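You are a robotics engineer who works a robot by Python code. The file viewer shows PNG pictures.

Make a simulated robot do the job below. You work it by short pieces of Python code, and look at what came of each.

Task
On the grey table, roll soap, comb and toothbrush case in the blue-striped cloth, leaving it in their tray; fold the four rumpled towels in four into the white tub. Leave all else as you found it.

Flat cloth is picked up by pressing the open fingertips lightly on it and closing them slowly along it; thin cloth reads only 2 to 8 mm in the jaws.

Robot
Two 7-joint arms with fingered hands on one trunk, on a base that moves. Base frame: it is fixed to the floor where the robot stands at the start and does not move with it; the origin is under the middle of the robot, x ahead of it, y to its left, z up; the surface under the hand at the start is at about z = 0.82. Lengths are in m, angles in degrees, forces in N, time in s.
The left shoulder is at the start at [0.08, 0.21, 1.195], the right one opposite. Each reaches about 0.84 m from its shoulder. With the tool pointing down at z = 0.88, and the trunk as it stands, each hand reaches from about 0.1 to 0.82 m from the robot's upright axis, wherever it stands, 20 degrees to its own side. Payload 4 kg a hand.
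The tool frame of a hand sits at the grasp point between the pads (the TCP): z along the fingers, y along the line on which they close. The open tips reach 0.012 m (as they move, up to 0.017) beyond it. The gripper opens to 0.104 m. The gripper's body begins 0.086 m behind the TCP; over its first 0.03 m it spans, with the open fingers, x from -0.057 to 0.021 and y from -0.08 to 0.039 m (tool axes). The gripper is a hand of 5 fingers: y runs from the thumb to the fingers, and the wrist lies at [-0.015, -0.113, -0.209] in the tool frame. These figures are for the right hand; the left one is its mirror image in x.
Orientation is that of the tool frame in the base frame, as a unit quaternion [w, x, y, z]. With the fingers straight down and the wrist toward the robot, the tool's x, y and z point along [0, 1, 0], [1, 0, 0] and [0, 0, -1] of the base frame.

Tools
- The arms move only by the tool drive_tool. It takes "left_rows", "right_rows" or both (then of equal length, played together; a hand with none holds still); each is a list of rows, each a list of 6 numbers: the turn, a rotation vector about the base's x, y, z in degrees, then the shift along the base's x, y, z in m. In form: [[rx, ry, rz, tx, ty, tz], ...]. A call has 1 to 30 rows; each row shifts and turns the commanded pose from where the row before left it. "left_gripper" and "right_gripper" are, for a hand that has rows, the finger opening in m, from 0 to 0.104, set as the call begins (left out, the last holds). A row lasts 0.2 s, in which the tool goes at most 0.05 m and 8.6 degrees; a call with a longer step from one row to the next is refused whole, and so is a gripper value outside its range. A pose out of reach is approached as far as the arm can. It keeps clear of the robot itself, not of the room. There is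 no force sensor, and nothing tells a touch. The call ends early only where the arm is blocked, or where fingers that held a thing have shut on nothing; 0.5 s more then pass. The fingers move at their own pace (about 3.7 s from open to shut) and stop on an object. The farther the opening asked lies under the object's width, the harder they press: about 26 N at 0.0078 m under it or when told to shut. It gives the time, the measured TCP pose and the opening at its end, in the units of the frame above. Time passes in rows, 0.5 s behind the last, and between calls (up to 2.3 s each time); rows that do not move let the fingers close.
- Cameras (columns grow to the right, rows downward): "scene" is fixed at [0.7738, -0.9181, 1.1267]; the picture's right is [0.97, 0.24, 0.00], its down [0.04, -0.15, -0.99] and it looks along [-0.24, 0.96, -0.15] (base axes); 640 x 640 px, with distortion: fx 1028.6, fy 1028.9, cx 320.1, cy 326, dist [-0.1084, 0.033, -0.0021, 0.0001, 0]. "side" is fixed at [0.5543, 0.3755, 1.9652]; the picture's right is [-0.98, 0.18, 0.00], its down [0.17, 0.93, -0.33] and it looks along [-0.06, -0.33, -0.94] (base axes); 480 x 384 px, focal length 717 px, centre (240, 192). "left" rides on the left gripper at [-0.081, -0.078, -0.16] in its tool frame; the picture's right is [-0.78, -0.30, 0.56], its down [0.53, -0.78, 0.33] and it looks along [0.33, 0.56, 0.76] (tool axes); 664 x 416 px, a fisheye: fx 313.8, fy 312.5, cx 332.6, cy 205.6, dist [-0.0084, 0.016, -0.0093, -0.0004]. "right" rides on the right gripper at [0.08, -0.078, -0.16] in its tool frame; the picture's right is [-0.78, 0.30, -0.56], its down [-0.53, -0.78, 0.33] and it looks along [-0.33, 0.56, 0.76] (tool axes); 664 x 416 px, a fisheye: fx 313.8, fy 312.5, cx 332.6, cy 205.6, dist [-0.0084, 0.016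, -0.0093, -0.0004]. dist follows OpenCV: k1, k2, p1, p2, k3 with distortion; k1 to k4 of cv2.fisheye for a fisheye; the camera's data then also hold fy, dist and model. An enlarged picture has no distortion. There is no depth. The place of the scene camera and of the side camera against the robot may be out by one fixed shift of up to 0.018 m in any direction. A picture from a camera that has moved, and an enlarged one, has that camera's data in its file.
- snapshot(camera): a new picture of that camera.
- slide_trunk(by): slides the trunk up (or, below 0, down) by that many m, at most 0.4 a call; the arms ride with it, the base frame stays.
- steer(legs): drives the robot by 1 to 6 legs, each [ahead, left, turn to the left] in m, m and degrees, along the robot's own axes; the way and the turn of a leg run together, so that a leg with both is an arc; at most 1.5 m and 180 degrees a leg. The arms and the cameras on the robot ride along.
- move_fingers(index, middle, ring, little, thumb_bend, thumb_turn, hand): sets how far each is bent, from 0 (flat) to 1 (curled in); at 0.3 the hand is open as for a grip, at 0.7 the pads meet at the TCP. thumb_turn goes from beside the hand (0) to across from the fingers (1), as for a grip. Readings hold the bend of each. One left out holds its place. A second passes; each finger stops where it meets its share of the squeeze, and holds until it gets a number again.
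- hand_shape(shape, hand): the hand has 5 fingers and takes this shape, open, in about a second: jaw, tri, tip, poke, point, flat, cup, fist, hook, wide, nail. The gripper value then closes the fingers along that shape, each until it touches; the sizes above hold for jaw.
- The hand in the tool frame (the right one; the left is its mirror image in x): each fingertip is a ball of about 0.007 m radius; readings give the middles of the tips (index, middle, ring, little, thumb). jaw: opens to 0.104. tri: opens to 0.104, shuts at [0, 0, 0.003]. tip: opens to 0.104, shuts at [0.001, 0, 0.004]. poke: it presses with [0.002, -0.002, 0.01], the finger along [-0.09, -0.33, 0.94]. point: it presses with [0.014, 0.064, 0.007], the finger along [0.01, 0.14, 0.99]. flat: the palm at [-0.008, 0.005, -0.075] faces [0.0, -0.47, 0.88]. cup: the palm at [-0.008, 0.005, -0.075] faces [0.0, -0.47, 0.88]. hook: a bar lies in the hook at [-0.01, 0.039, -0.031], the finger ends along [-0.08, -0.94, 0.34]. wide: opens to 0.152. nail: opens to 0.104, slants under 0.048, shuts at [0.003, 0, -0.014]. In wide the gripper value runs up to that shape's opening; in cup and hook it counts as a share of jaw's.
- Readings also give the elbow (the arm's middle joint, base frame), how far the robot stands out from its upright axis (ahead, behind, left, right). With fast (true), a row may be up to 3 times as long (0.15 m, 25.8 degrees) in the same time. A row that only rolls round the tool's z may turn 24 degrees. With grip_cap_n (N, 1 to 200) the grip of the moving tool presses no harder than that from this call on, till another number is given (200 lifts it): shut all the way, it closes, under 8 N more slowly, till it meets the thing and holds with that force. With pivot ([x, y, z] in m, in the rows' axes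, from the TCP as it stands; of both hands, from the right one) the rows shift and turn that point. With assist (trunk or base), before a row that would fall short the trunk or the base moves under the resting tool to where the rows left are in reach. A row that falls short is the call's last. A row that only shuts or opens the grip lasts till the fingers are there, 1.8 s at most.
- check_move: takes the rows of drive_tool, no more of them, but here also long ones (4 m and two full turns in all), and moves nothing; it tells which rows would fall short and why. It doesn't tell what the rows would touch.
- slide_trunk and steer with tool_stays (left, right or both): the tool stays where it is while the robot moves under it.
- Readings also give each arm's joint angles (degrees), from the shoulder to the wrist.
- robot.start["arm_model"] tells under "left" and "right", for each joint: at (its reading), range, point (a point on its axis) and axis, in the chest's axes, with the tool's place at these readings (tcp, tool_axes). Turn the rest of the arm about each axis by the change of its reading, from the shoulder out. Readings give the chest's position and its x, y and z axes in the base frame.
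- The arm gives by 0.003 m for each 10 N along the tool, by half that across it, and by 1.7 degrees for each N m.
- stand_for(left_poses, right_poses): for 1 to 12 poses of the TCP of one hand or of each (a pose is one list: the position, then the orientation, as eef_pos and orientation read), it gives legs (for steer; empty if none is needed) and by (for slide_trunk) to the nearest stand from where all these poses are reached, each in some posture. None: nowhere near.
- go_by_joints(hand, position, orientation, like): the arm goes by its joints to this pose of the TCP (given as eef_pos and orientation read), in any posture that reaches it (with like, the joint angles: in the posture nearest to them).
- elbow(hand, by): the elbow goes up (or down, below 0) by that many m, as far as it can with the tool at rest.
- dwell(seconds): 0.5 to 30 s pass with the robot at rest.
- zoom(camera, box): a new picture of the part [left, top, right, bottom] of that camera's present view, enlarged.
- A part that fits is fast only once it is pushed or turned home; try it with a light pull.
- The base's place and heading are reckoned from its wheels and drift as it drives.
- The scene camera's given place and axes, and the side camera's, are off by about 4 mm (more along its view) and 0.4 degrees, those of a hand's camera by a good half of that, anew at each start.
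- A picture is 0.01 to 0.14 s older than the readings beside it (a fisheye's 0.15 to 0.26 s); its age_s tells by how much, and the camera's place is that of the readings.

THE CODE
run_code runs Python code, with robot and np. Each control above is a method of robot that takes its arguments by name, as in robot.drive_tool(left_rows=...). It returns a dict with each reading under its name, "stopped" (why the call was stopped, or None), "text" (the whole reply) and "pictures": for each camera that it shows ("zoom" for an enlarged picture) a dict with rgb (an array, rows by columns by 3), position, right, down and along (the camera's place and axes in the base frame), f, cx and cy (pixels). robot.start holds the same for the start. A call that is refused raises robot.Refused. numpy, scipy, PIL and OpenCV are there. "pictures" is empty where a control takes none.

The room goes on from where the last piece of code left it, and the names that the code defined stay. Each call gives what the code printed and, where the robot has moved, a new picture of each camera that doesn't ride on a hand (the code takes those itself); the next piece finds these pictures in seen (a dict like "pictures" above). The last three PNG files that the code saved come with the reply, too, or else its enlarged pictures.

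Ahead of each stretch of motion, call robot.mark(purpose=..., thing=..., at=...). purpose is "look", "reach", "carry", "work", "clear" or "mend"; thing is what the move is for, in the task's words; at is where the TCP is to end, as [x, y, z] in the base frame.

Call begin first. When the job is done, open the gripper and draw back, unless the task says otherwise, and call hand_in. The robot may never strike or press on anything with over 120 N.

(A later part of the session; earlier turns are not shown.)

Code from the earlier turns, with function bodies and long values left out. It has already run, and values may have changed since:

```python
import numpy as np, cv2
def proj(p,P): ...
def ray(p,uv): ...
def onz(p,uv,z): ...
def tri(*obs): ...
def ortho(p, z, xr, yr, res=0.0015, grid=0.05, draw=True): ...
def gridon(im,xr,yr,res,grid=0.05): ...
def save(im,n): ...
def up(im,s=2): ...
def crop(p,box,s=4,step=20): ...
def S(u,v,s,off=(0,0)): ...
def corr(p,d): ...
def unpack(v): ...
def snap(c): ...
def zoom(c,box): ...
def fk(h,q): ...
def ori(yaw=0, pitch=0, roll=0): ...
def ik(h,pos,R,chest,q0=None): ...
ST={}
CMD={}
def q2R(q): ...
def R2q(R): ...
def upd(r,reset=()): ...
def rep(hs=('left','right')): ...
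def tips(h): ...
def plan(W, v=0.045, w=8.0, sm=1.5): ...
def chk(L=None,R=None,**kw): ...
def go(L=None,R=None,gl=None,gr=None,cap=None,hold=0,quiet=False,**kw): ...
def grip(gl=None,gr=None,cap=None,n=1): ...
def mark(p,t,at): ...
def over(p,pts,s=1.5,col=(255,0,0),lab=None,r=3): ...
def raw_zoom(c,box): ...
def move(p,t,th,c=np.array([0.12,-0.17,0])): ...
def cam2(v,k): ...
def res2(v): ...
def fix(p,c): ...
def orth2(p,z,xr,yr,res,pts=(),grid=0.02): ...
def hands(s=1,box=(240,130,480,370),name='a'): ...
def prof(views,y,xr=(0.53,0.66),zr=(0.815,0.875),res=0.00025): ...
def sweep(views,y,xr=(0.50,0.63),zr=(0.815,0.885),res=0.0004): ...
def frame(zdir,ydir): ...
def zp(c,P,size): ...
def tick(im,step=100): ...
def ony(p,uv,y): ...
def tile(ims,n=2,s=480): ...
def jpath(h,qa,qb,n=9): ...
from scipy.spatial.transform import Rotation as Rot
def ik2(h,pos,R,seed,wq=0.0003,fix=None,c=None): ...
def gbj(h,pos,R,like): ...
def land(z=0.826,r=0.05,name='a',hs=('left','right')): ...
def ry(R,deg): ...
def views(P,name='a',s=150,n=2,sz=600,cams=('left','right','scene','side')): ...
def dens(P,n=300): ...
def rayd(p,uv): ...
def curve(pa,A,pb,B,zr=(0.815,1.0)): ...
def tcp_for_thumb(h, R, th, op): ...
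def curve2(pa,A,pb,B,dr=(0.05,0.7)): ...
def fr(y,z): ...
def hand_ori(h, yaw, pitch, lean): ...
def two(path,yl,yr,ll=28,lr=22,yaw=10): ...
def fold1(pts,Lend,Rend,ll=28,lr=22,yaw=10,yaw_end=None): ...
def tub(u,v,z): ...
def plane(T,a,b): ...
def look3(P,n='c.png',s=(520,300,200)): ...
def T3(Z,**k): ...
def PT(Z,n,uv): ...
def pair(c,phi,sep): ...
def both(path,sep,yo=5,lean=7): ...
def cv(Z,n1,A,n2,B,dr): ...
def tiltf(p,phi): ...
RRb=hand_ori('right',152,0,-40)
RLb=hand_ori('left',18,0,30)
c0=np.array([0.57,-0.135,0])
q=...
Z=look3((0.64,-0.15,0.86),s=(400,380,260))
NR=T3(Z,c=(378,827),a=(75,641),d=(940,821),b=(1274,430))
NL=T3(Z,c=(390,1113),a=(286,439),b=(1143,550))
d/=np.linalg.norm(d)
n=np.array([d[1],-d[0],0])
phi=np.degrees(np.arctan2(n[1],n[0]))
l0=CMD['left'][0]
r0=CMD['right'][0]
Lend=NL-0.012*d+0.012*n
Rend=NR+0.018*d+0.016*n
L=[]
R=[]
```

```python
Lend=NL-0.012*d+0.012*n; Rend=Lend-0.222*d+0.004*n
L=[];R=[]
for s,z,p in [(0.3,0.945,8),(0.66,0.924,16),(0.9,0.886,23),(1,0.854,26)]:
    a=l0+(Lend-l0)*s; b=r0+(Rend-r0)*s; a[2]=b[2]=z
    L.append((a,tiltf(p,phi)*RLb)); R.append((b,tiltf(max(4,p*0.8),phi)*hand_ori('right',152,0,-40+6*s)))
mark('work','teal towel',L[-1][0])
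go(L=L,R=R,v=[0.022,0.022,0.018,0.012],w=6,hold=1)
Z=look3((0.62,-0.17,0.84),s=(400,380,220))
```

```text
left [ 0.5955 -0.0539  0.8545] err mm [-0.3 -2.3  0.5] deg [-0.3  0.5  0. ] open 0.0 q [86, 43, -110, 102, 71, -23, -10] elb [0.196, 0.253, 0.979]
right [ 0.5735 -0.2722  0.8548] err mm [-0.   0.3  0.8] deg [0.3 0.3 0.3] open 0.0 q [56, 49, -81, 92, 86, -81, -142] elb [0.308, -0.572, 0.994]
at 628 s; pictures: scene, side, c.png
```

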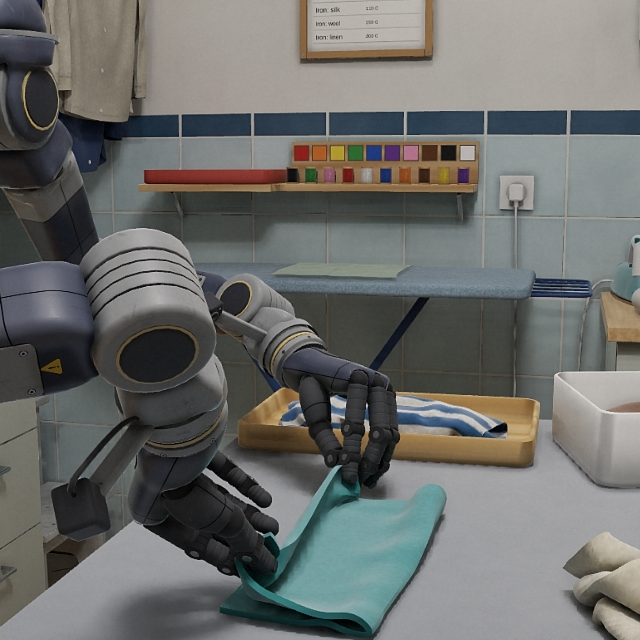

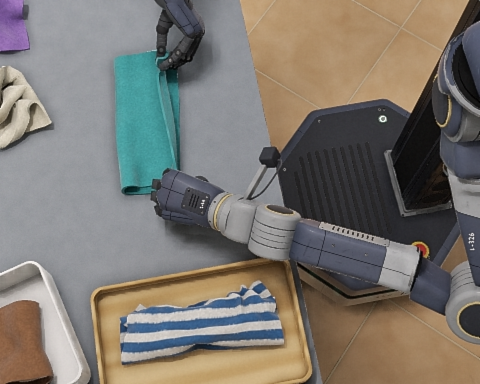

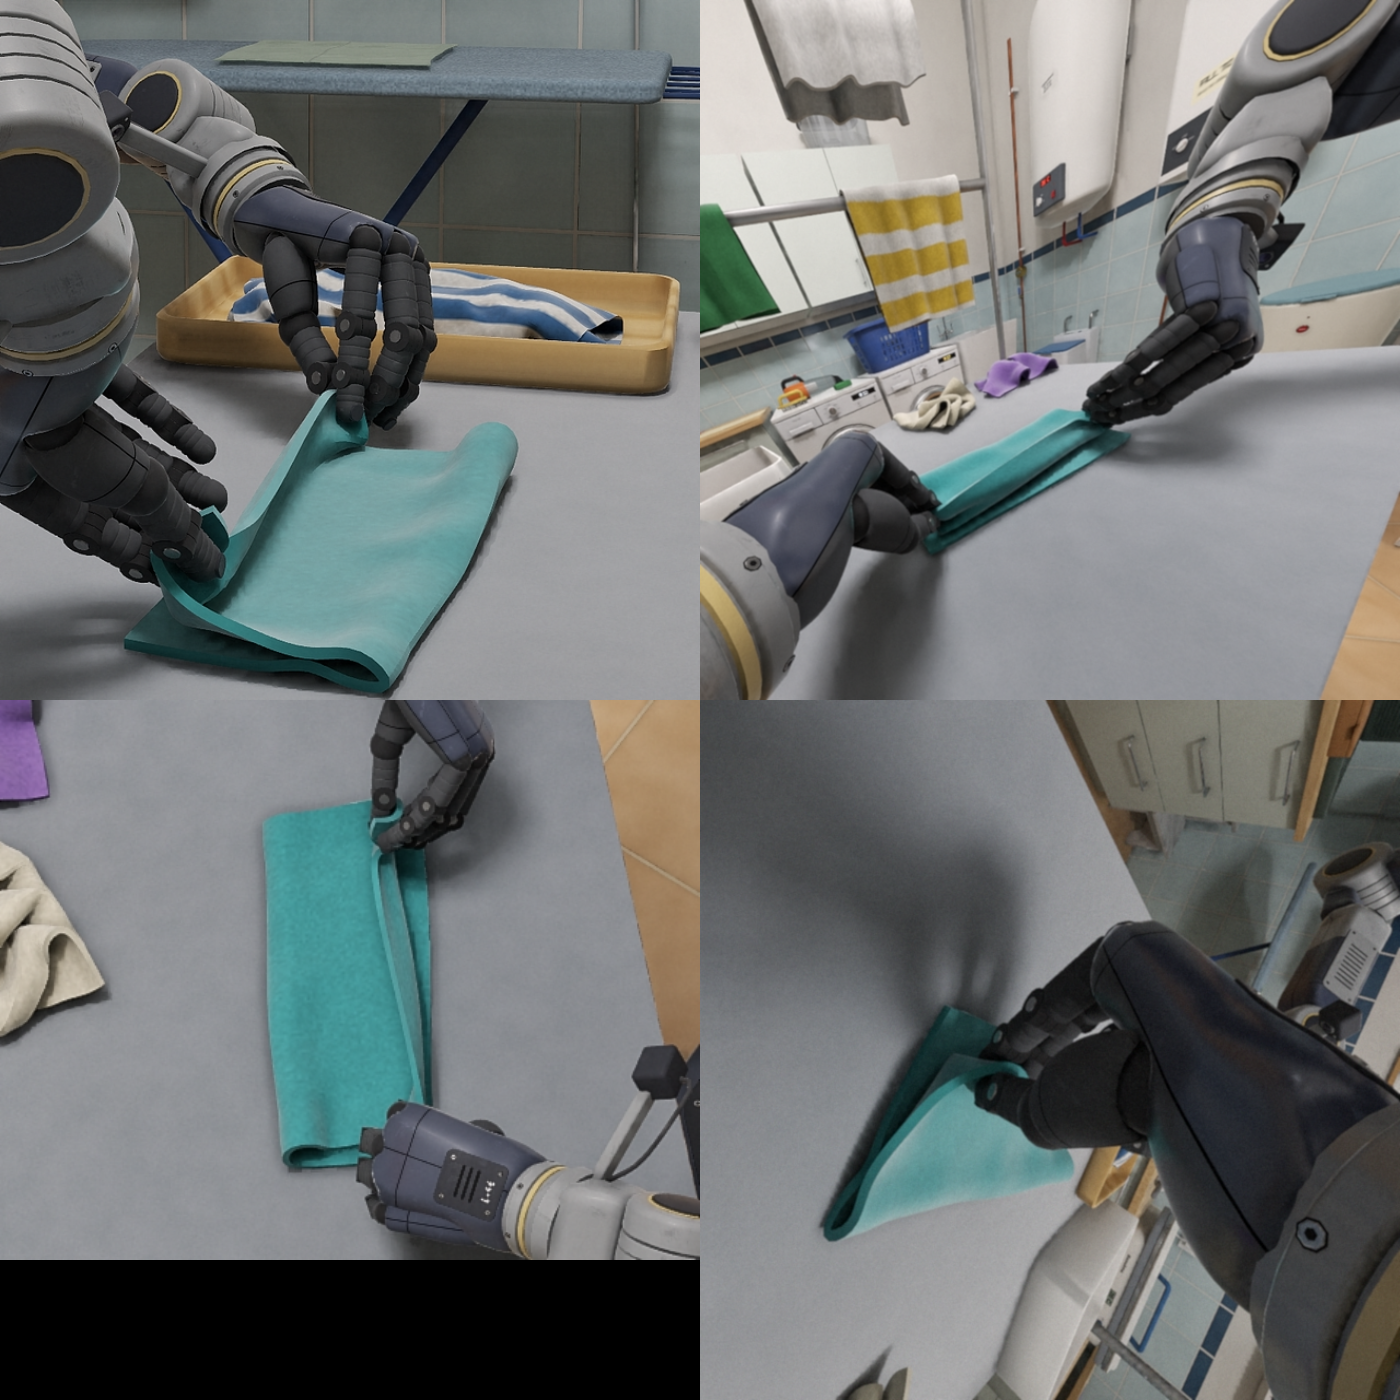

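```python
for uv in [(264,824),(267,980),(283,1160)]:
    p=onz(*PT(Z,'c',uv),0.831); print(p.round(4),((p-NL)@n).round(4))
for uv in [(428,900),(432,1050)]:
    p=onz(*PT(Z,'c',uv),0.824); print(p.round(4),((p-NL)@n).round(4))
```

```text
[ 0.6636 -0.3056  0.831 ] 0.1094
[ 0.6766 -0.1858  0.831 ] 0.1081
[ 0.6824 -0.0549  0.831 ] 0.0984
[ 0.5595 -0.2296  0.824 ] -0.003
[ 0.5742 -0.1175  0.824 ] -0.0016
at 628 s; pictures: none, as the robot has not moved
```

```python
l0,Rl0=CMD['left']; r0,Rr0=CMD['right']
up_=np.array([0,0,1.0])
L=[(l0+0.032*n+0.032*up_,Rl0),(l0+0.022*n-0.002*up_,Rl0)]
R=[(r0+0.026*n+0.032*up_,Rr0),(r0+0.016*n-0.002*up_,Rr0)]
go(L=L,R=R,v=0.012,hold=1)
Z=look3((0.62,-0.17,0.84),s=(400,380,220))
```

```text
left [ 0.6175 -0.0564  0.852 ] err mm [-0.1 -2.2  0. ] deg [-0.3  0.5  0. ] open 0.0 q [80, 42, -105, 98, 73, -23, -11] elb [0.217, 0.248, 0.976]
right [ 0.5889 -0.2744  0.8526] err mm [-0.5  0.   0.6] deg [ 0.1 -0.1  0.2] open 0.0 q [53, 50, -80, 89, 86, -80, -143] elb [0.319, -0.57, 0.998]
at 630 s; pictures: scene, side, c.png
```

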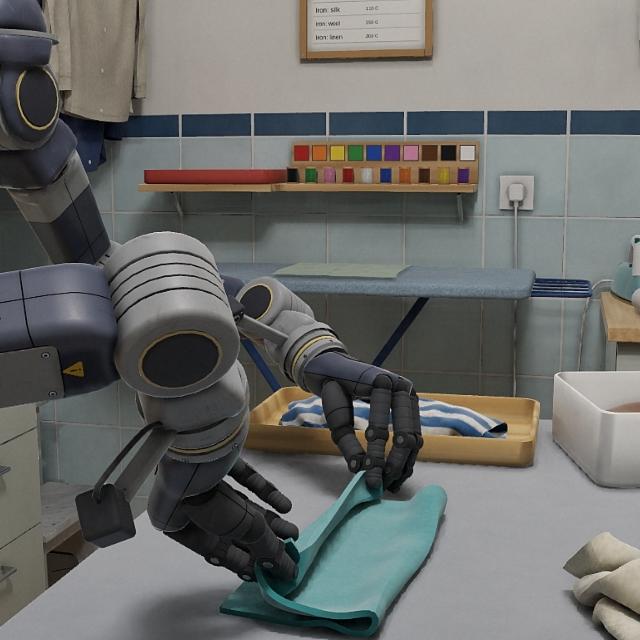

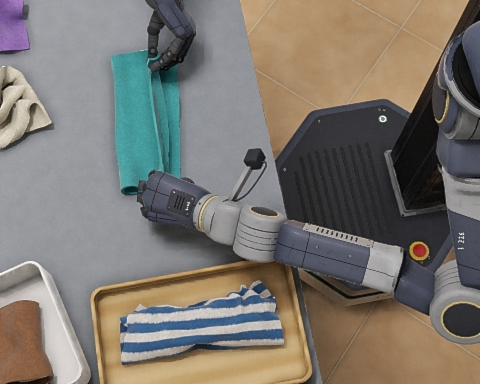

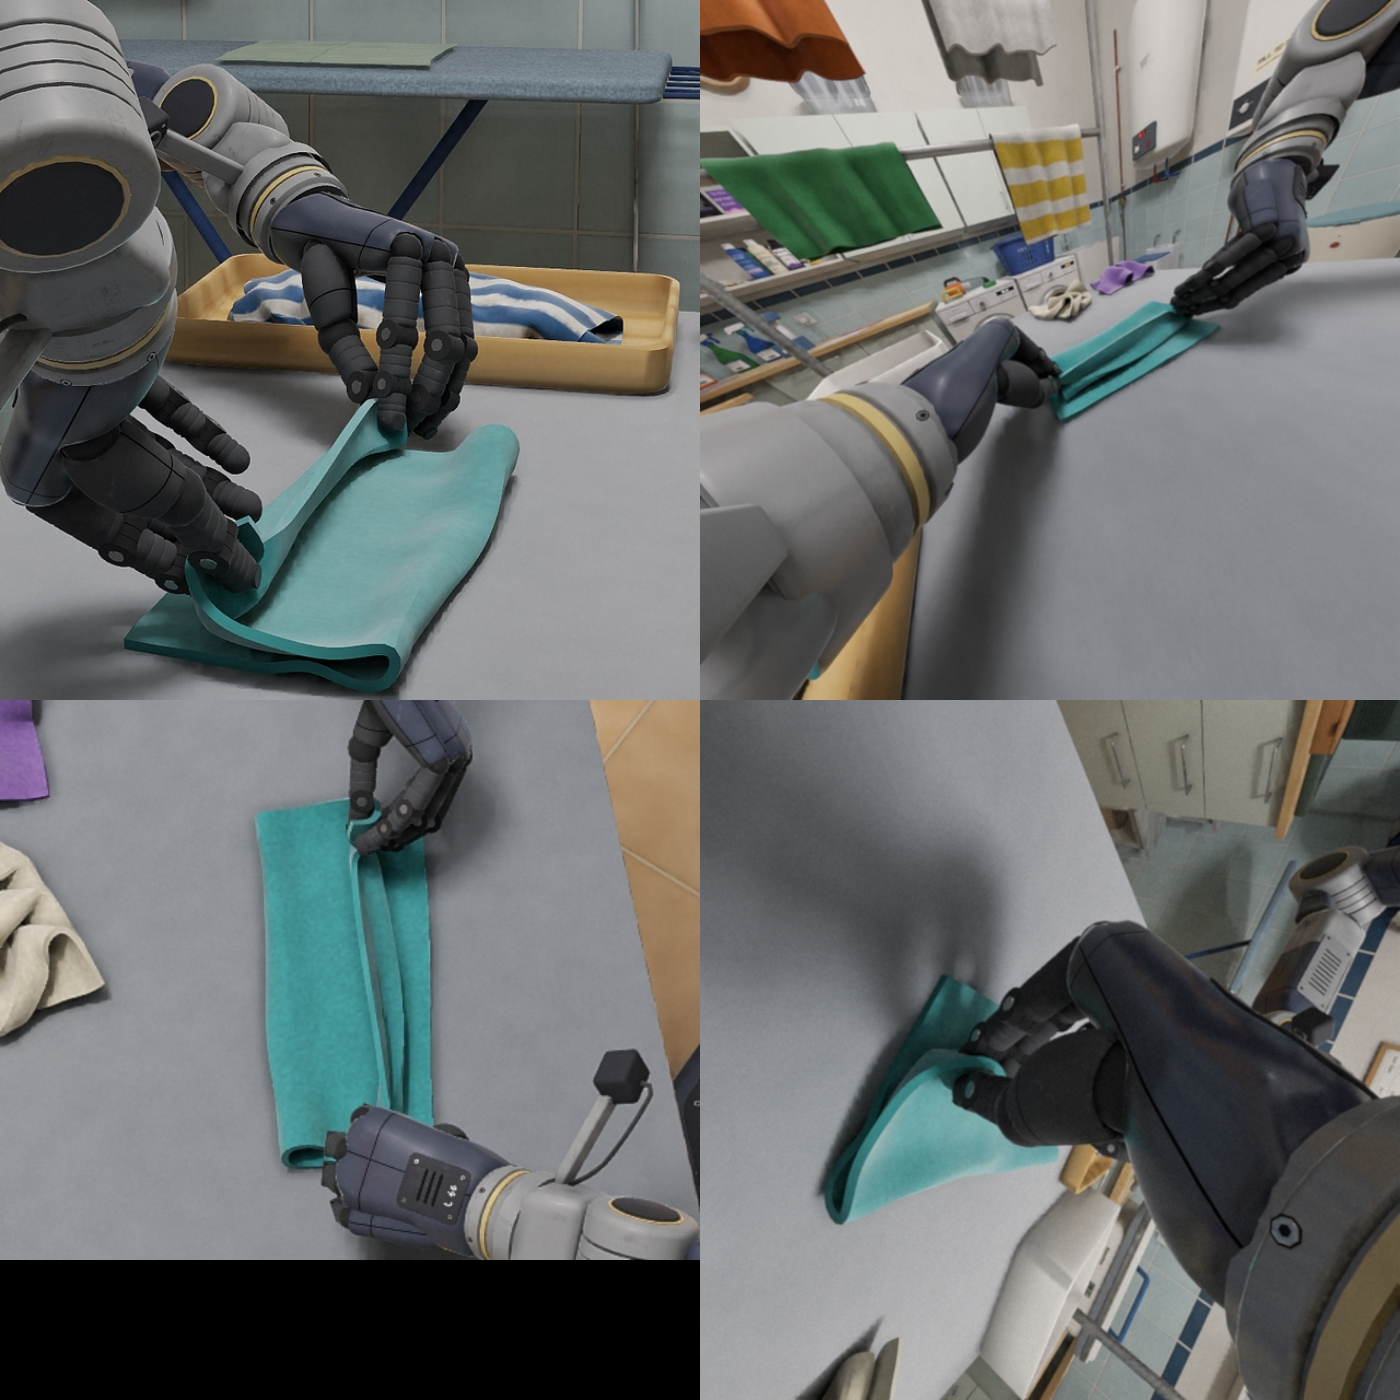

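```python
def foldpts(pts,RLb,RRf):
    L=[];R=[]
    for x,h,p in pts:
        a=NL-insetL*d+x*n; a[2]=0.83+h; b=a-sepLR*d+0.002*n
        L.append((a,tiltf(p,phi)*RLb)); R.append((b,RRf(p)))
    return L,R
insetL=0.012; sepLR=0.222
RRf=lambda p: tiltf(max(4,p*0.8),phi)*hand_ori('right',152,0,-38)
L,R=foldpts([(0.07,0.085,16),(0.125,0.112,6),(0.178,0.095,2),(0.175,0.075,2),(0.135,0.075,10),(0.085,0.058,20),(0.03,0.022,26)],RLb,RRf)
chk(L=L,R=R,v=0.02,w=6)
mark('mend','teal towel',L[-1][0])
go(L=L,R=R,v=[0.022,0.022,0.02,0.012,0.018,0.018,0.014],w=6,hold=1)
Z=look3((0.62,-0.17,0.84),s=(400,380,220))
```

```text
21 rows: every row is in reach
left fingertips at the last pose, as now bent (base frame): [[0.613, -0.064, 0.853], [0.615, -0.047, 0.845], [0.626, -0.033, 0.842], [0.632, -0.016, 0.847], [0.61, -0.053, 0.848]]
right fingertips at the last pose, as now bent (base frame): [[0.587, -0.274, 0.843], [0.59, -0.263, 0.856], [0.593, -0.254, 0.871], [0.586, -0.248, 0.889], [0.597, -0.277, 0.851]]
left [ 0.6136 -0.0556  0.8522] err mm [-0.1 -1.8  0.2] deg [-0.2  0.3 -0.2] open 0.0 q [82, 39, -104, 99, 72, -26, -13] elb [0.207, 0.238, 0.966]
right [ 0.5889 -0.274   0.853 ] err mm [-0.5  0.4  1. ] deg [0.1 0.1 0.2] open 0.0 q [55, 48, -80, 88, 88, -80, -148] elb [0.309, -0.57, 0.992]
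at 635 s; pictures: scene, side, c.png
```

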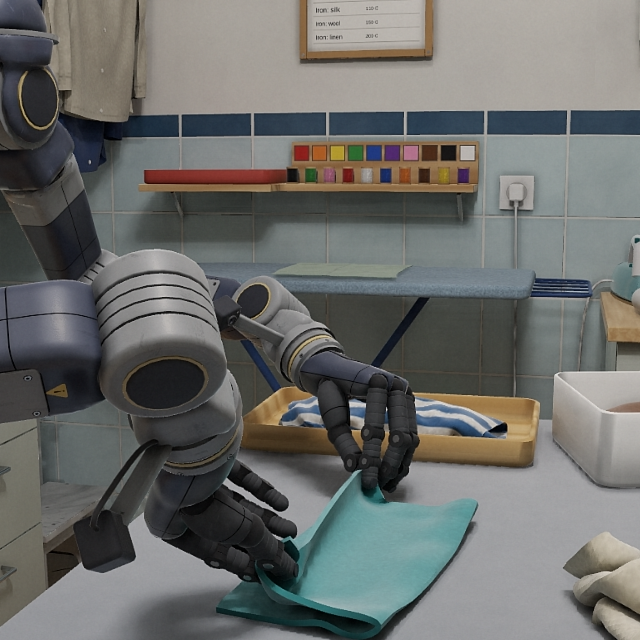

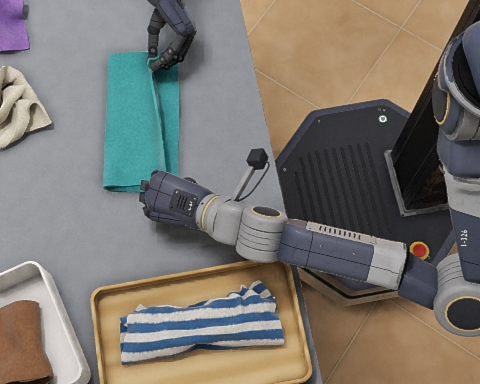

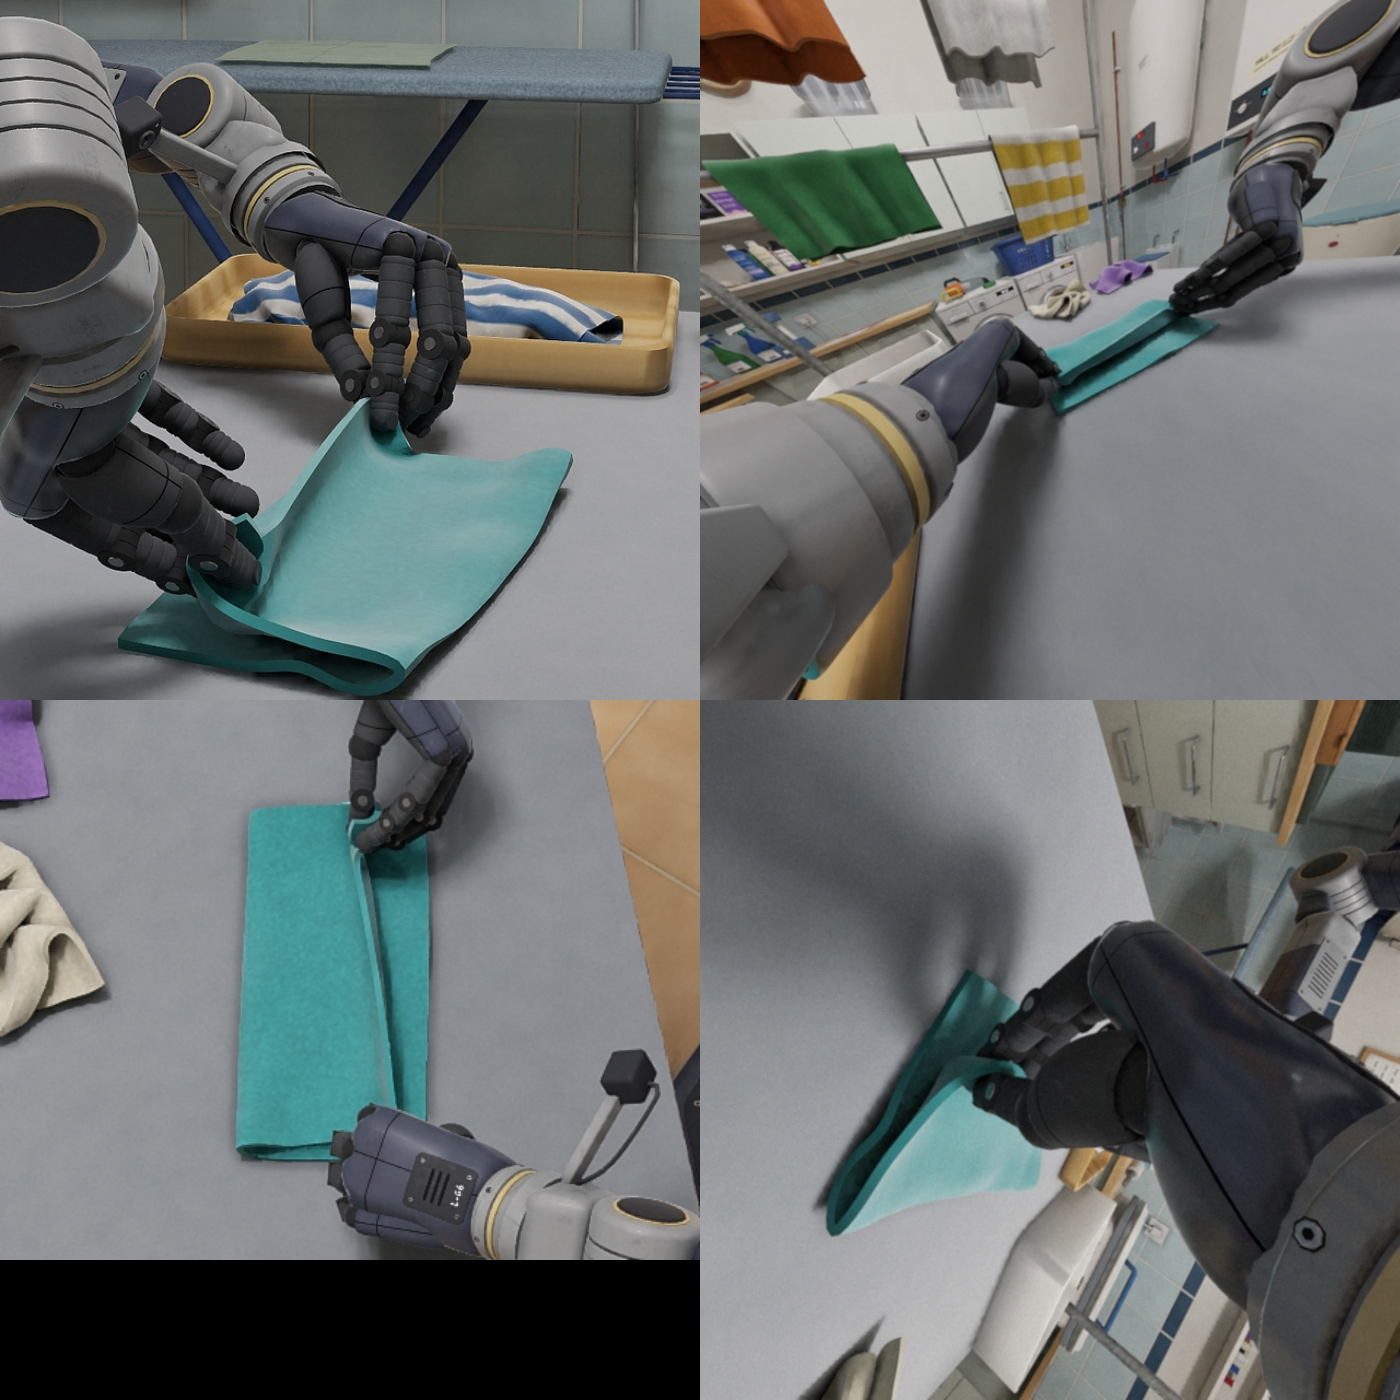

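```python
l0,Rl0=CMD['left']; r0,Rr0=CMD['right']
mark('clear','teal towel',l0-0.035*n+0.04*up_)
go(L=[(l0-0.006*n+0.004*up_,Rl0)],R=[(r0-0.006*n+0.006*up_,Rr0)],gl=0.028,gr=0.028,v=0.003)
go(L=[(l0-0.026*n+0.016*up_,Rl0),(l0-0.035*n+0.05*up_,Rl0)],R=[(r0-0.028*n+0.02*up_,Rr0),(r0-0.035*n+0.055*up_,Rr0)],v=[0.01,0.02])
Z=look3((0.62,-0.17,0.84),s=(400,380,220))
```

```text
left [ 0.6072 -0.0549  0.8565] err mm [-0.5 -1.8  0.5] deg [-0.2  0.3 -0.1] open 0.0277 q [84, 40, -106, 101, 71, -27, -12] elb [0.201, 0.239, 0.967]
right [ 0.5829 -0.273   0.8582] err mm [-0.5  0.7  0.2] deg [0.1 0.1 0.2] open 0.0286 q [56, 48, -80, 90, 88, -80, -147] elb [0.305, -0.571, 0.992]
left [ 0.5785 -0.0505  0.9025] err mm [-0.4 -0.9  0.5] deg [-0.2  0.3 -0.1] open 0.0291 q [90, 42, -106, 112, 65, -33, -3] elb [0.178, 0.246, 0.973]
right [ 0.5541 -0.2705  0.9074] err mm [-0.5 -0.2  0.4] deg [0.1 0.1 0.2] open 0.0286 q [59, 51, -79, 101, 90, -83, -138] elb [0.299, -0.585, 1.002]
at 639 s; pictures: scene, side, c.png
```

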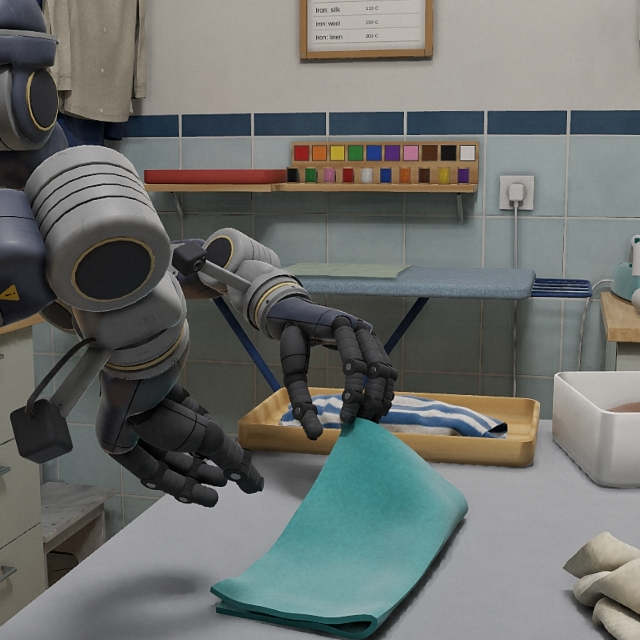

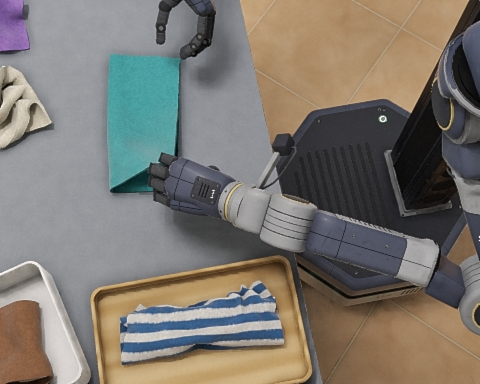

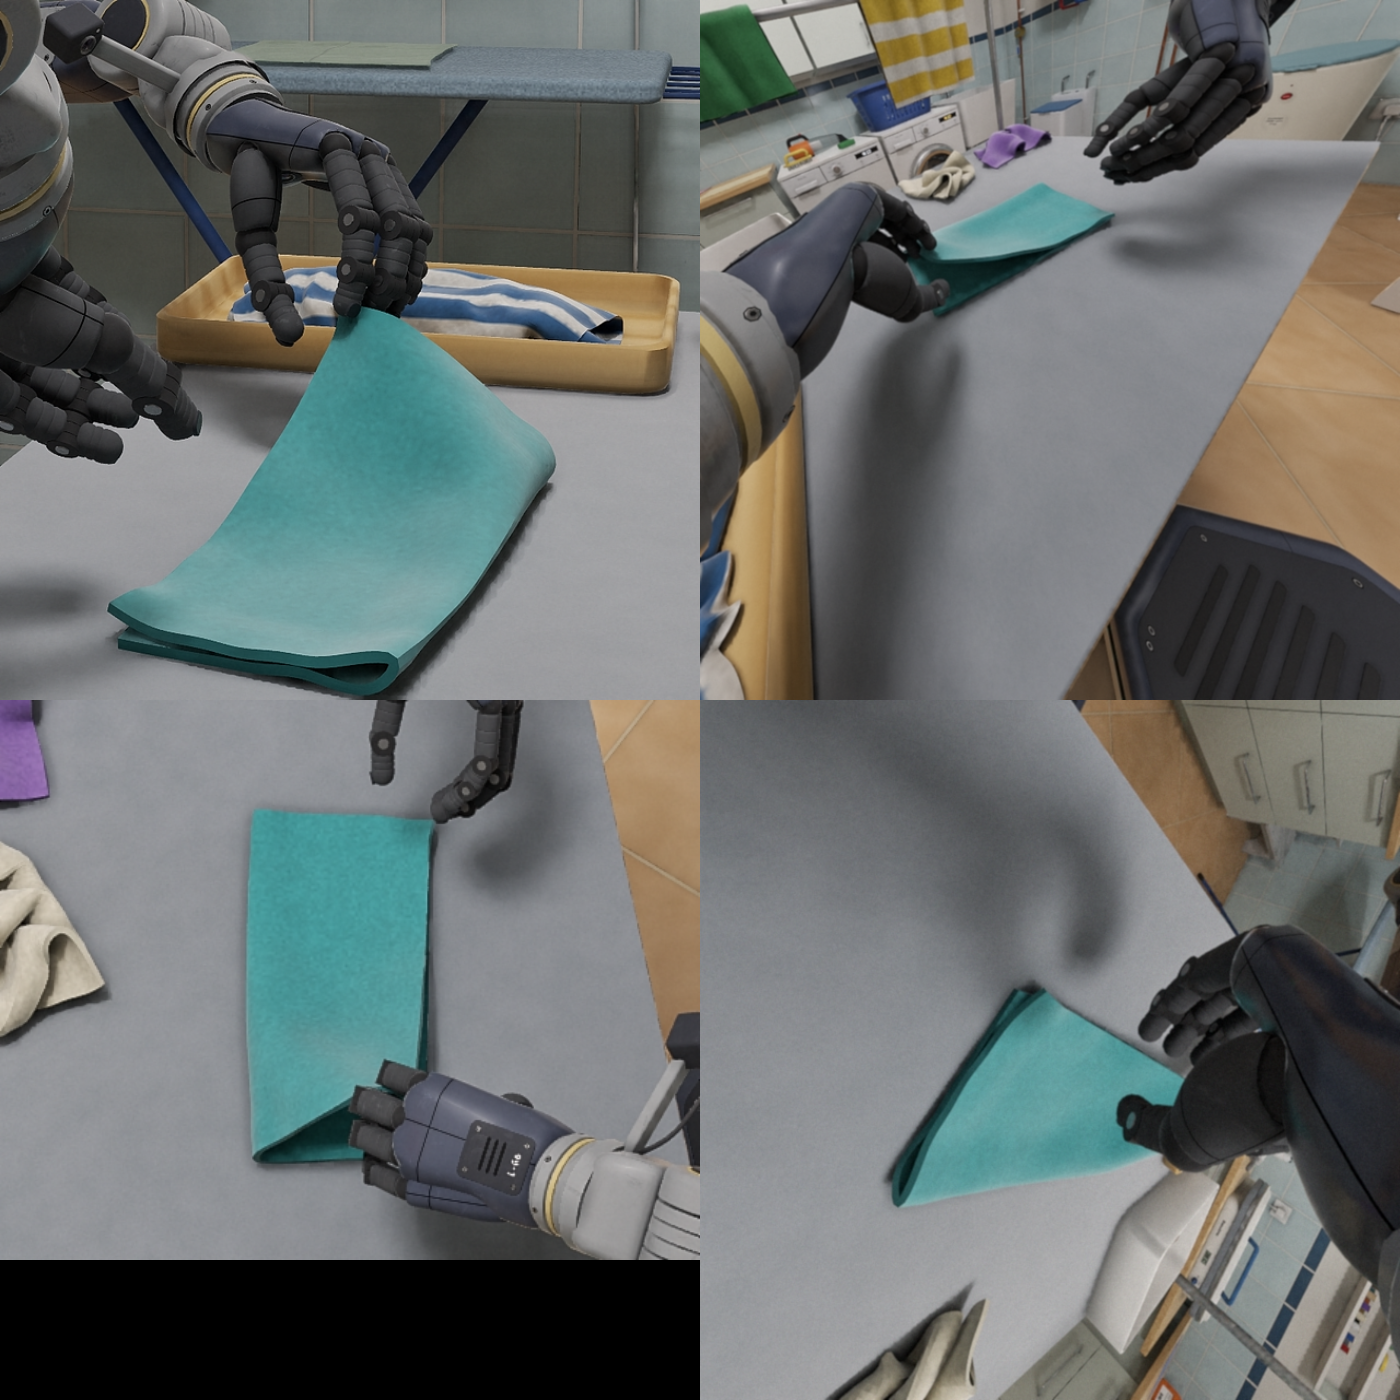

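```python
print(tips('left').round(4))
Z=look3((0.60,-0.05,0.895),s=(110,110,70))
```

```text
[[ 0.5944 -0.0636  0.9104]
 [ 0.6029 -0.0502  0.9032]
 [ 0.6103 -0.0348  0.901 ]
 [ 0.6158 -0.0171  0.9056]
 [ 0.5604 -0.0449  0.8905]]
at 639 s; pictures: c.png
```

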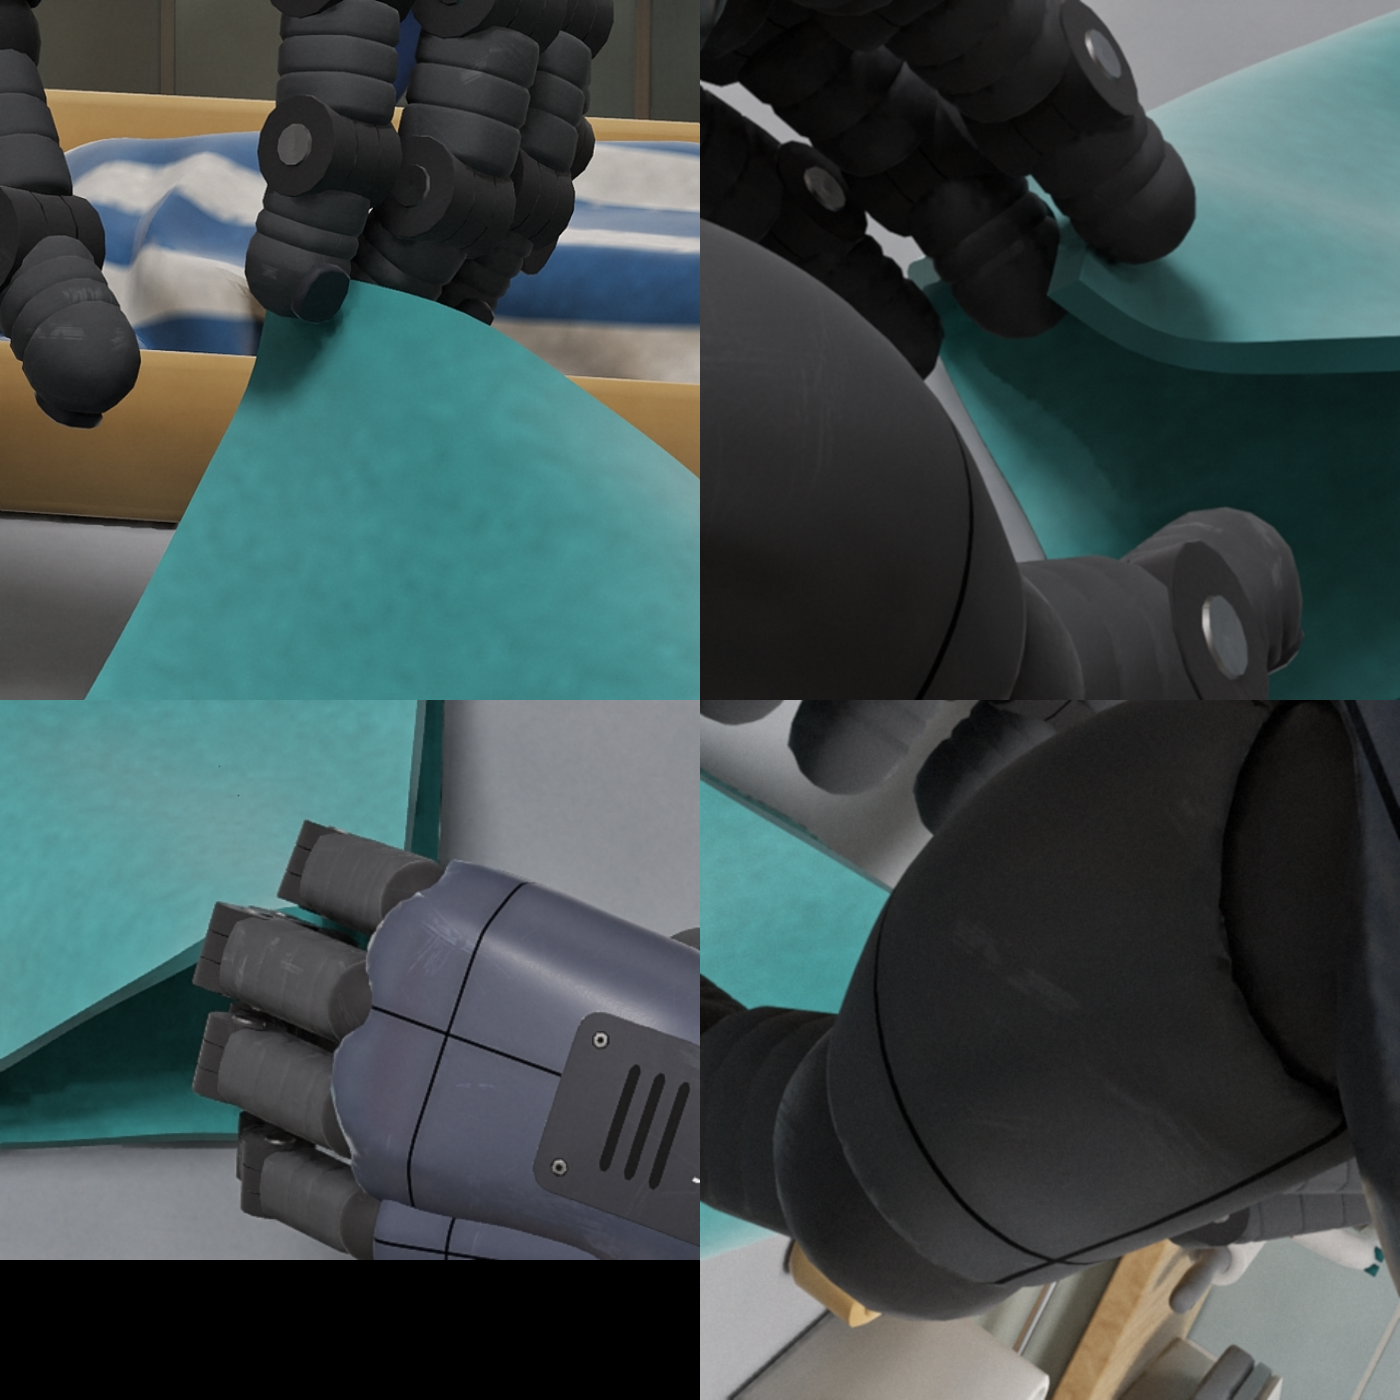

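```python
print({k:v for k,v in ST.items() if 'left' in k and ('bend' in k or 'finger' in k)})
l0,Rl0=CMD['left']
mark('mend','teal towel',l0+[0.002,0.008,-0.046])
go(L=[(l0+[0.002,0.008,-0.046],Rl0)],v=0.015)
r=robot.move_fingers(index=0.40,hand='left'); upd(r)
print(tips('left').round(4))
Z=look3((0.60,-0.05,0.85),s=(160,110,90))
```

```text
{'left_bend': [0.59, 0.59, 0.59, 0.6, 0.59, 1.0], 'left_fingertips': [[-0.006, 0.0208, 0.004], [0.0114, 0.0211, 0.0048], [0.0279, 0.0219, 0.0002], [0.0429, 0.0233, -0.0116], [0.0006, -0.0222, 0.0028]]}
left [ 0.5802 -0.0434  0.8562] err mm [-0.7 -1.8  0.2] deg [-0.2  0.3 -0.1] open 0.0291 q [92, 42, -112, 105, 75, -26, -16] elb [0.172, 0.247, 0.975]
[[ 0.6169 -0.0639  0.8746]
 [ 0.6047 -0.0431  0.8572]
 [ 0.6121 -0.0277  0.855 ]
 [ 0.6176 -0.01    0.8596]
 [ 0.5622 -0.0378  0.8445]]
at 642 s; pictures: scene, side, c.png
```

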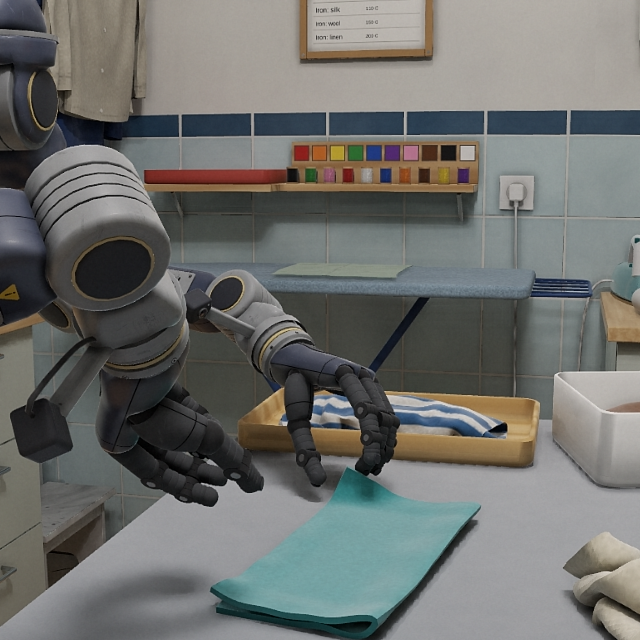

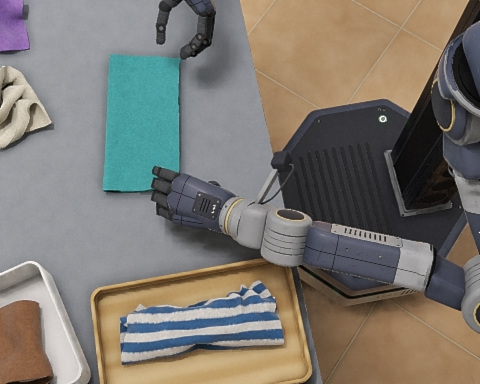

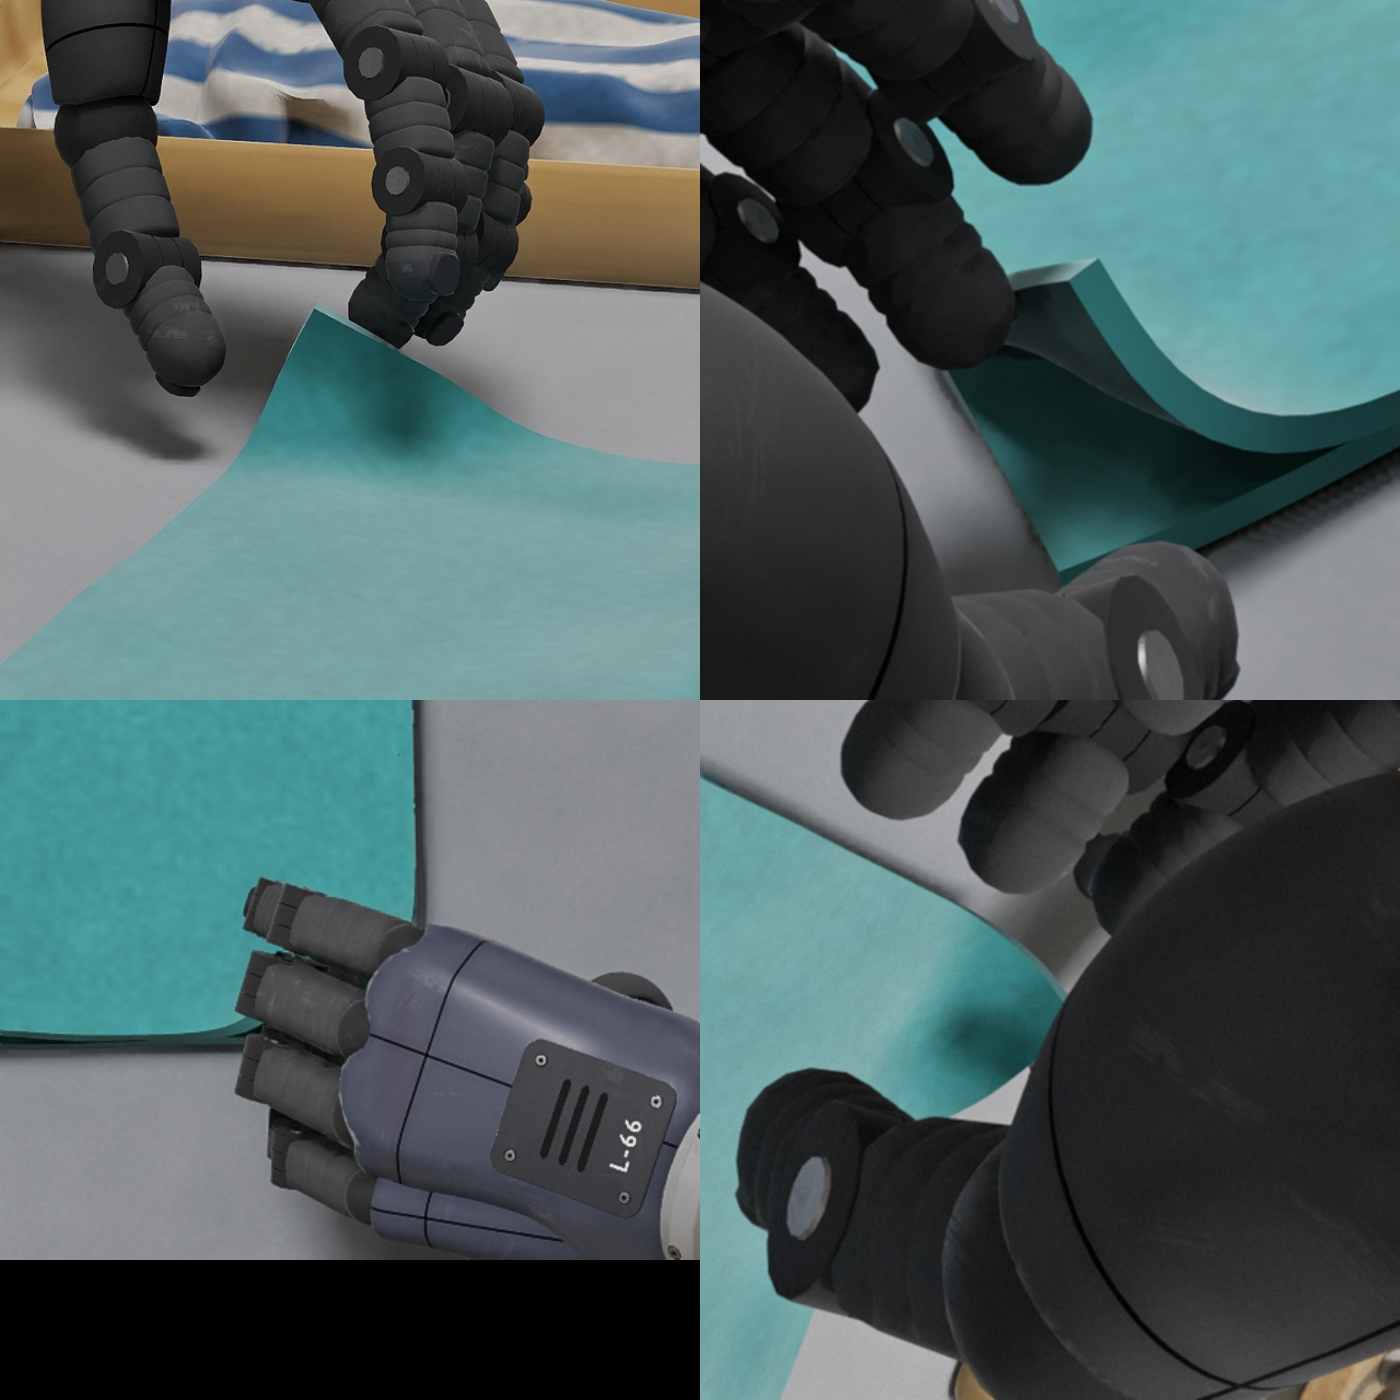

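```python
l0,Rl0=CMD['left']; r0,Rr0=CMD['right']
mark('clear','teal towel',l0+[0,0.03,0.04])
go(L=[(l0+[-0.002,0.022,0.006],Rl0),(l0+[0,0.03,0.04],Rl0)],v=[0.012,0.02],gl=0.066,sm=1)
mark('reach','teal towel',(0.645,-0.17,0.84))
L=[((0.61,-0.06,0.925),hand_ori('left',55,12,14)),((0.645,-0.15,0.90),ori(-97,1.5))]
R=[((0.55,-0.36,0.95),hand_ori('right',100,4,-15)),((0.56,-0.43,0.96),hand_ori('right',45,5,0))]
chk(L=L,R=R,v=0.03,w=8)
go(L=L,R=R,v=0.03,w=8)
pd=snap('side'); save(orth2(pd,0.83,(0.52,0.78),(-0.33,-0.01),0.0004),'a.png')
Z=look3((0.635,-0.17,0.84),s=(400,380,260))
```

```text
left [ 0.5801 -0.0131  0.897 ] err mm [-0.8 -1.5  1. ] deg [-0.1  0.3 -0.2] open 0.0644 q [93, 48, -106, 109, 81, -31, -15] elb [0.168, 0.267, 0.996]
17 rows: every row is in reach
left fingertips at the last pose, as now bent (base frame): [[0.634, -0.191, 0.897], [0.65, -0.193, 0.897], [0.667, -0.196, 0.9], [0.681, -0.198, 0.913], [0.65, -0.111, 0.896]]
right fingertips at the last pose, as now bent (base frame): [[0.57, -0.41, 0.959], [0.582, -0.422, 0.959], [0.595, -0.434, 0.963], [0.605, -0.443, 0.976], [0.544, -0.445, 0.956]]
left [ 0.6454 -0.1518  0.9002] err mm [ 0.4 -1.8  0.2] deg [0.3 0.5 0.1] open 0.0644 q [22, 73, -82, 64, 105, -70, -63] elb [0.455, 0.171, 1.1031]
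right [ 0.5596 -0.4291  0.9609] err mm [-0.4  0.9  0.9] deg [ 0.1 -0.1  0. ] open 0.0286 q [80, 56, -71, 108, 80, -78, -27] elb [0.223, -0.622, 1.021]
at 647 s; pictures: scene, side, a.png, c.png
```

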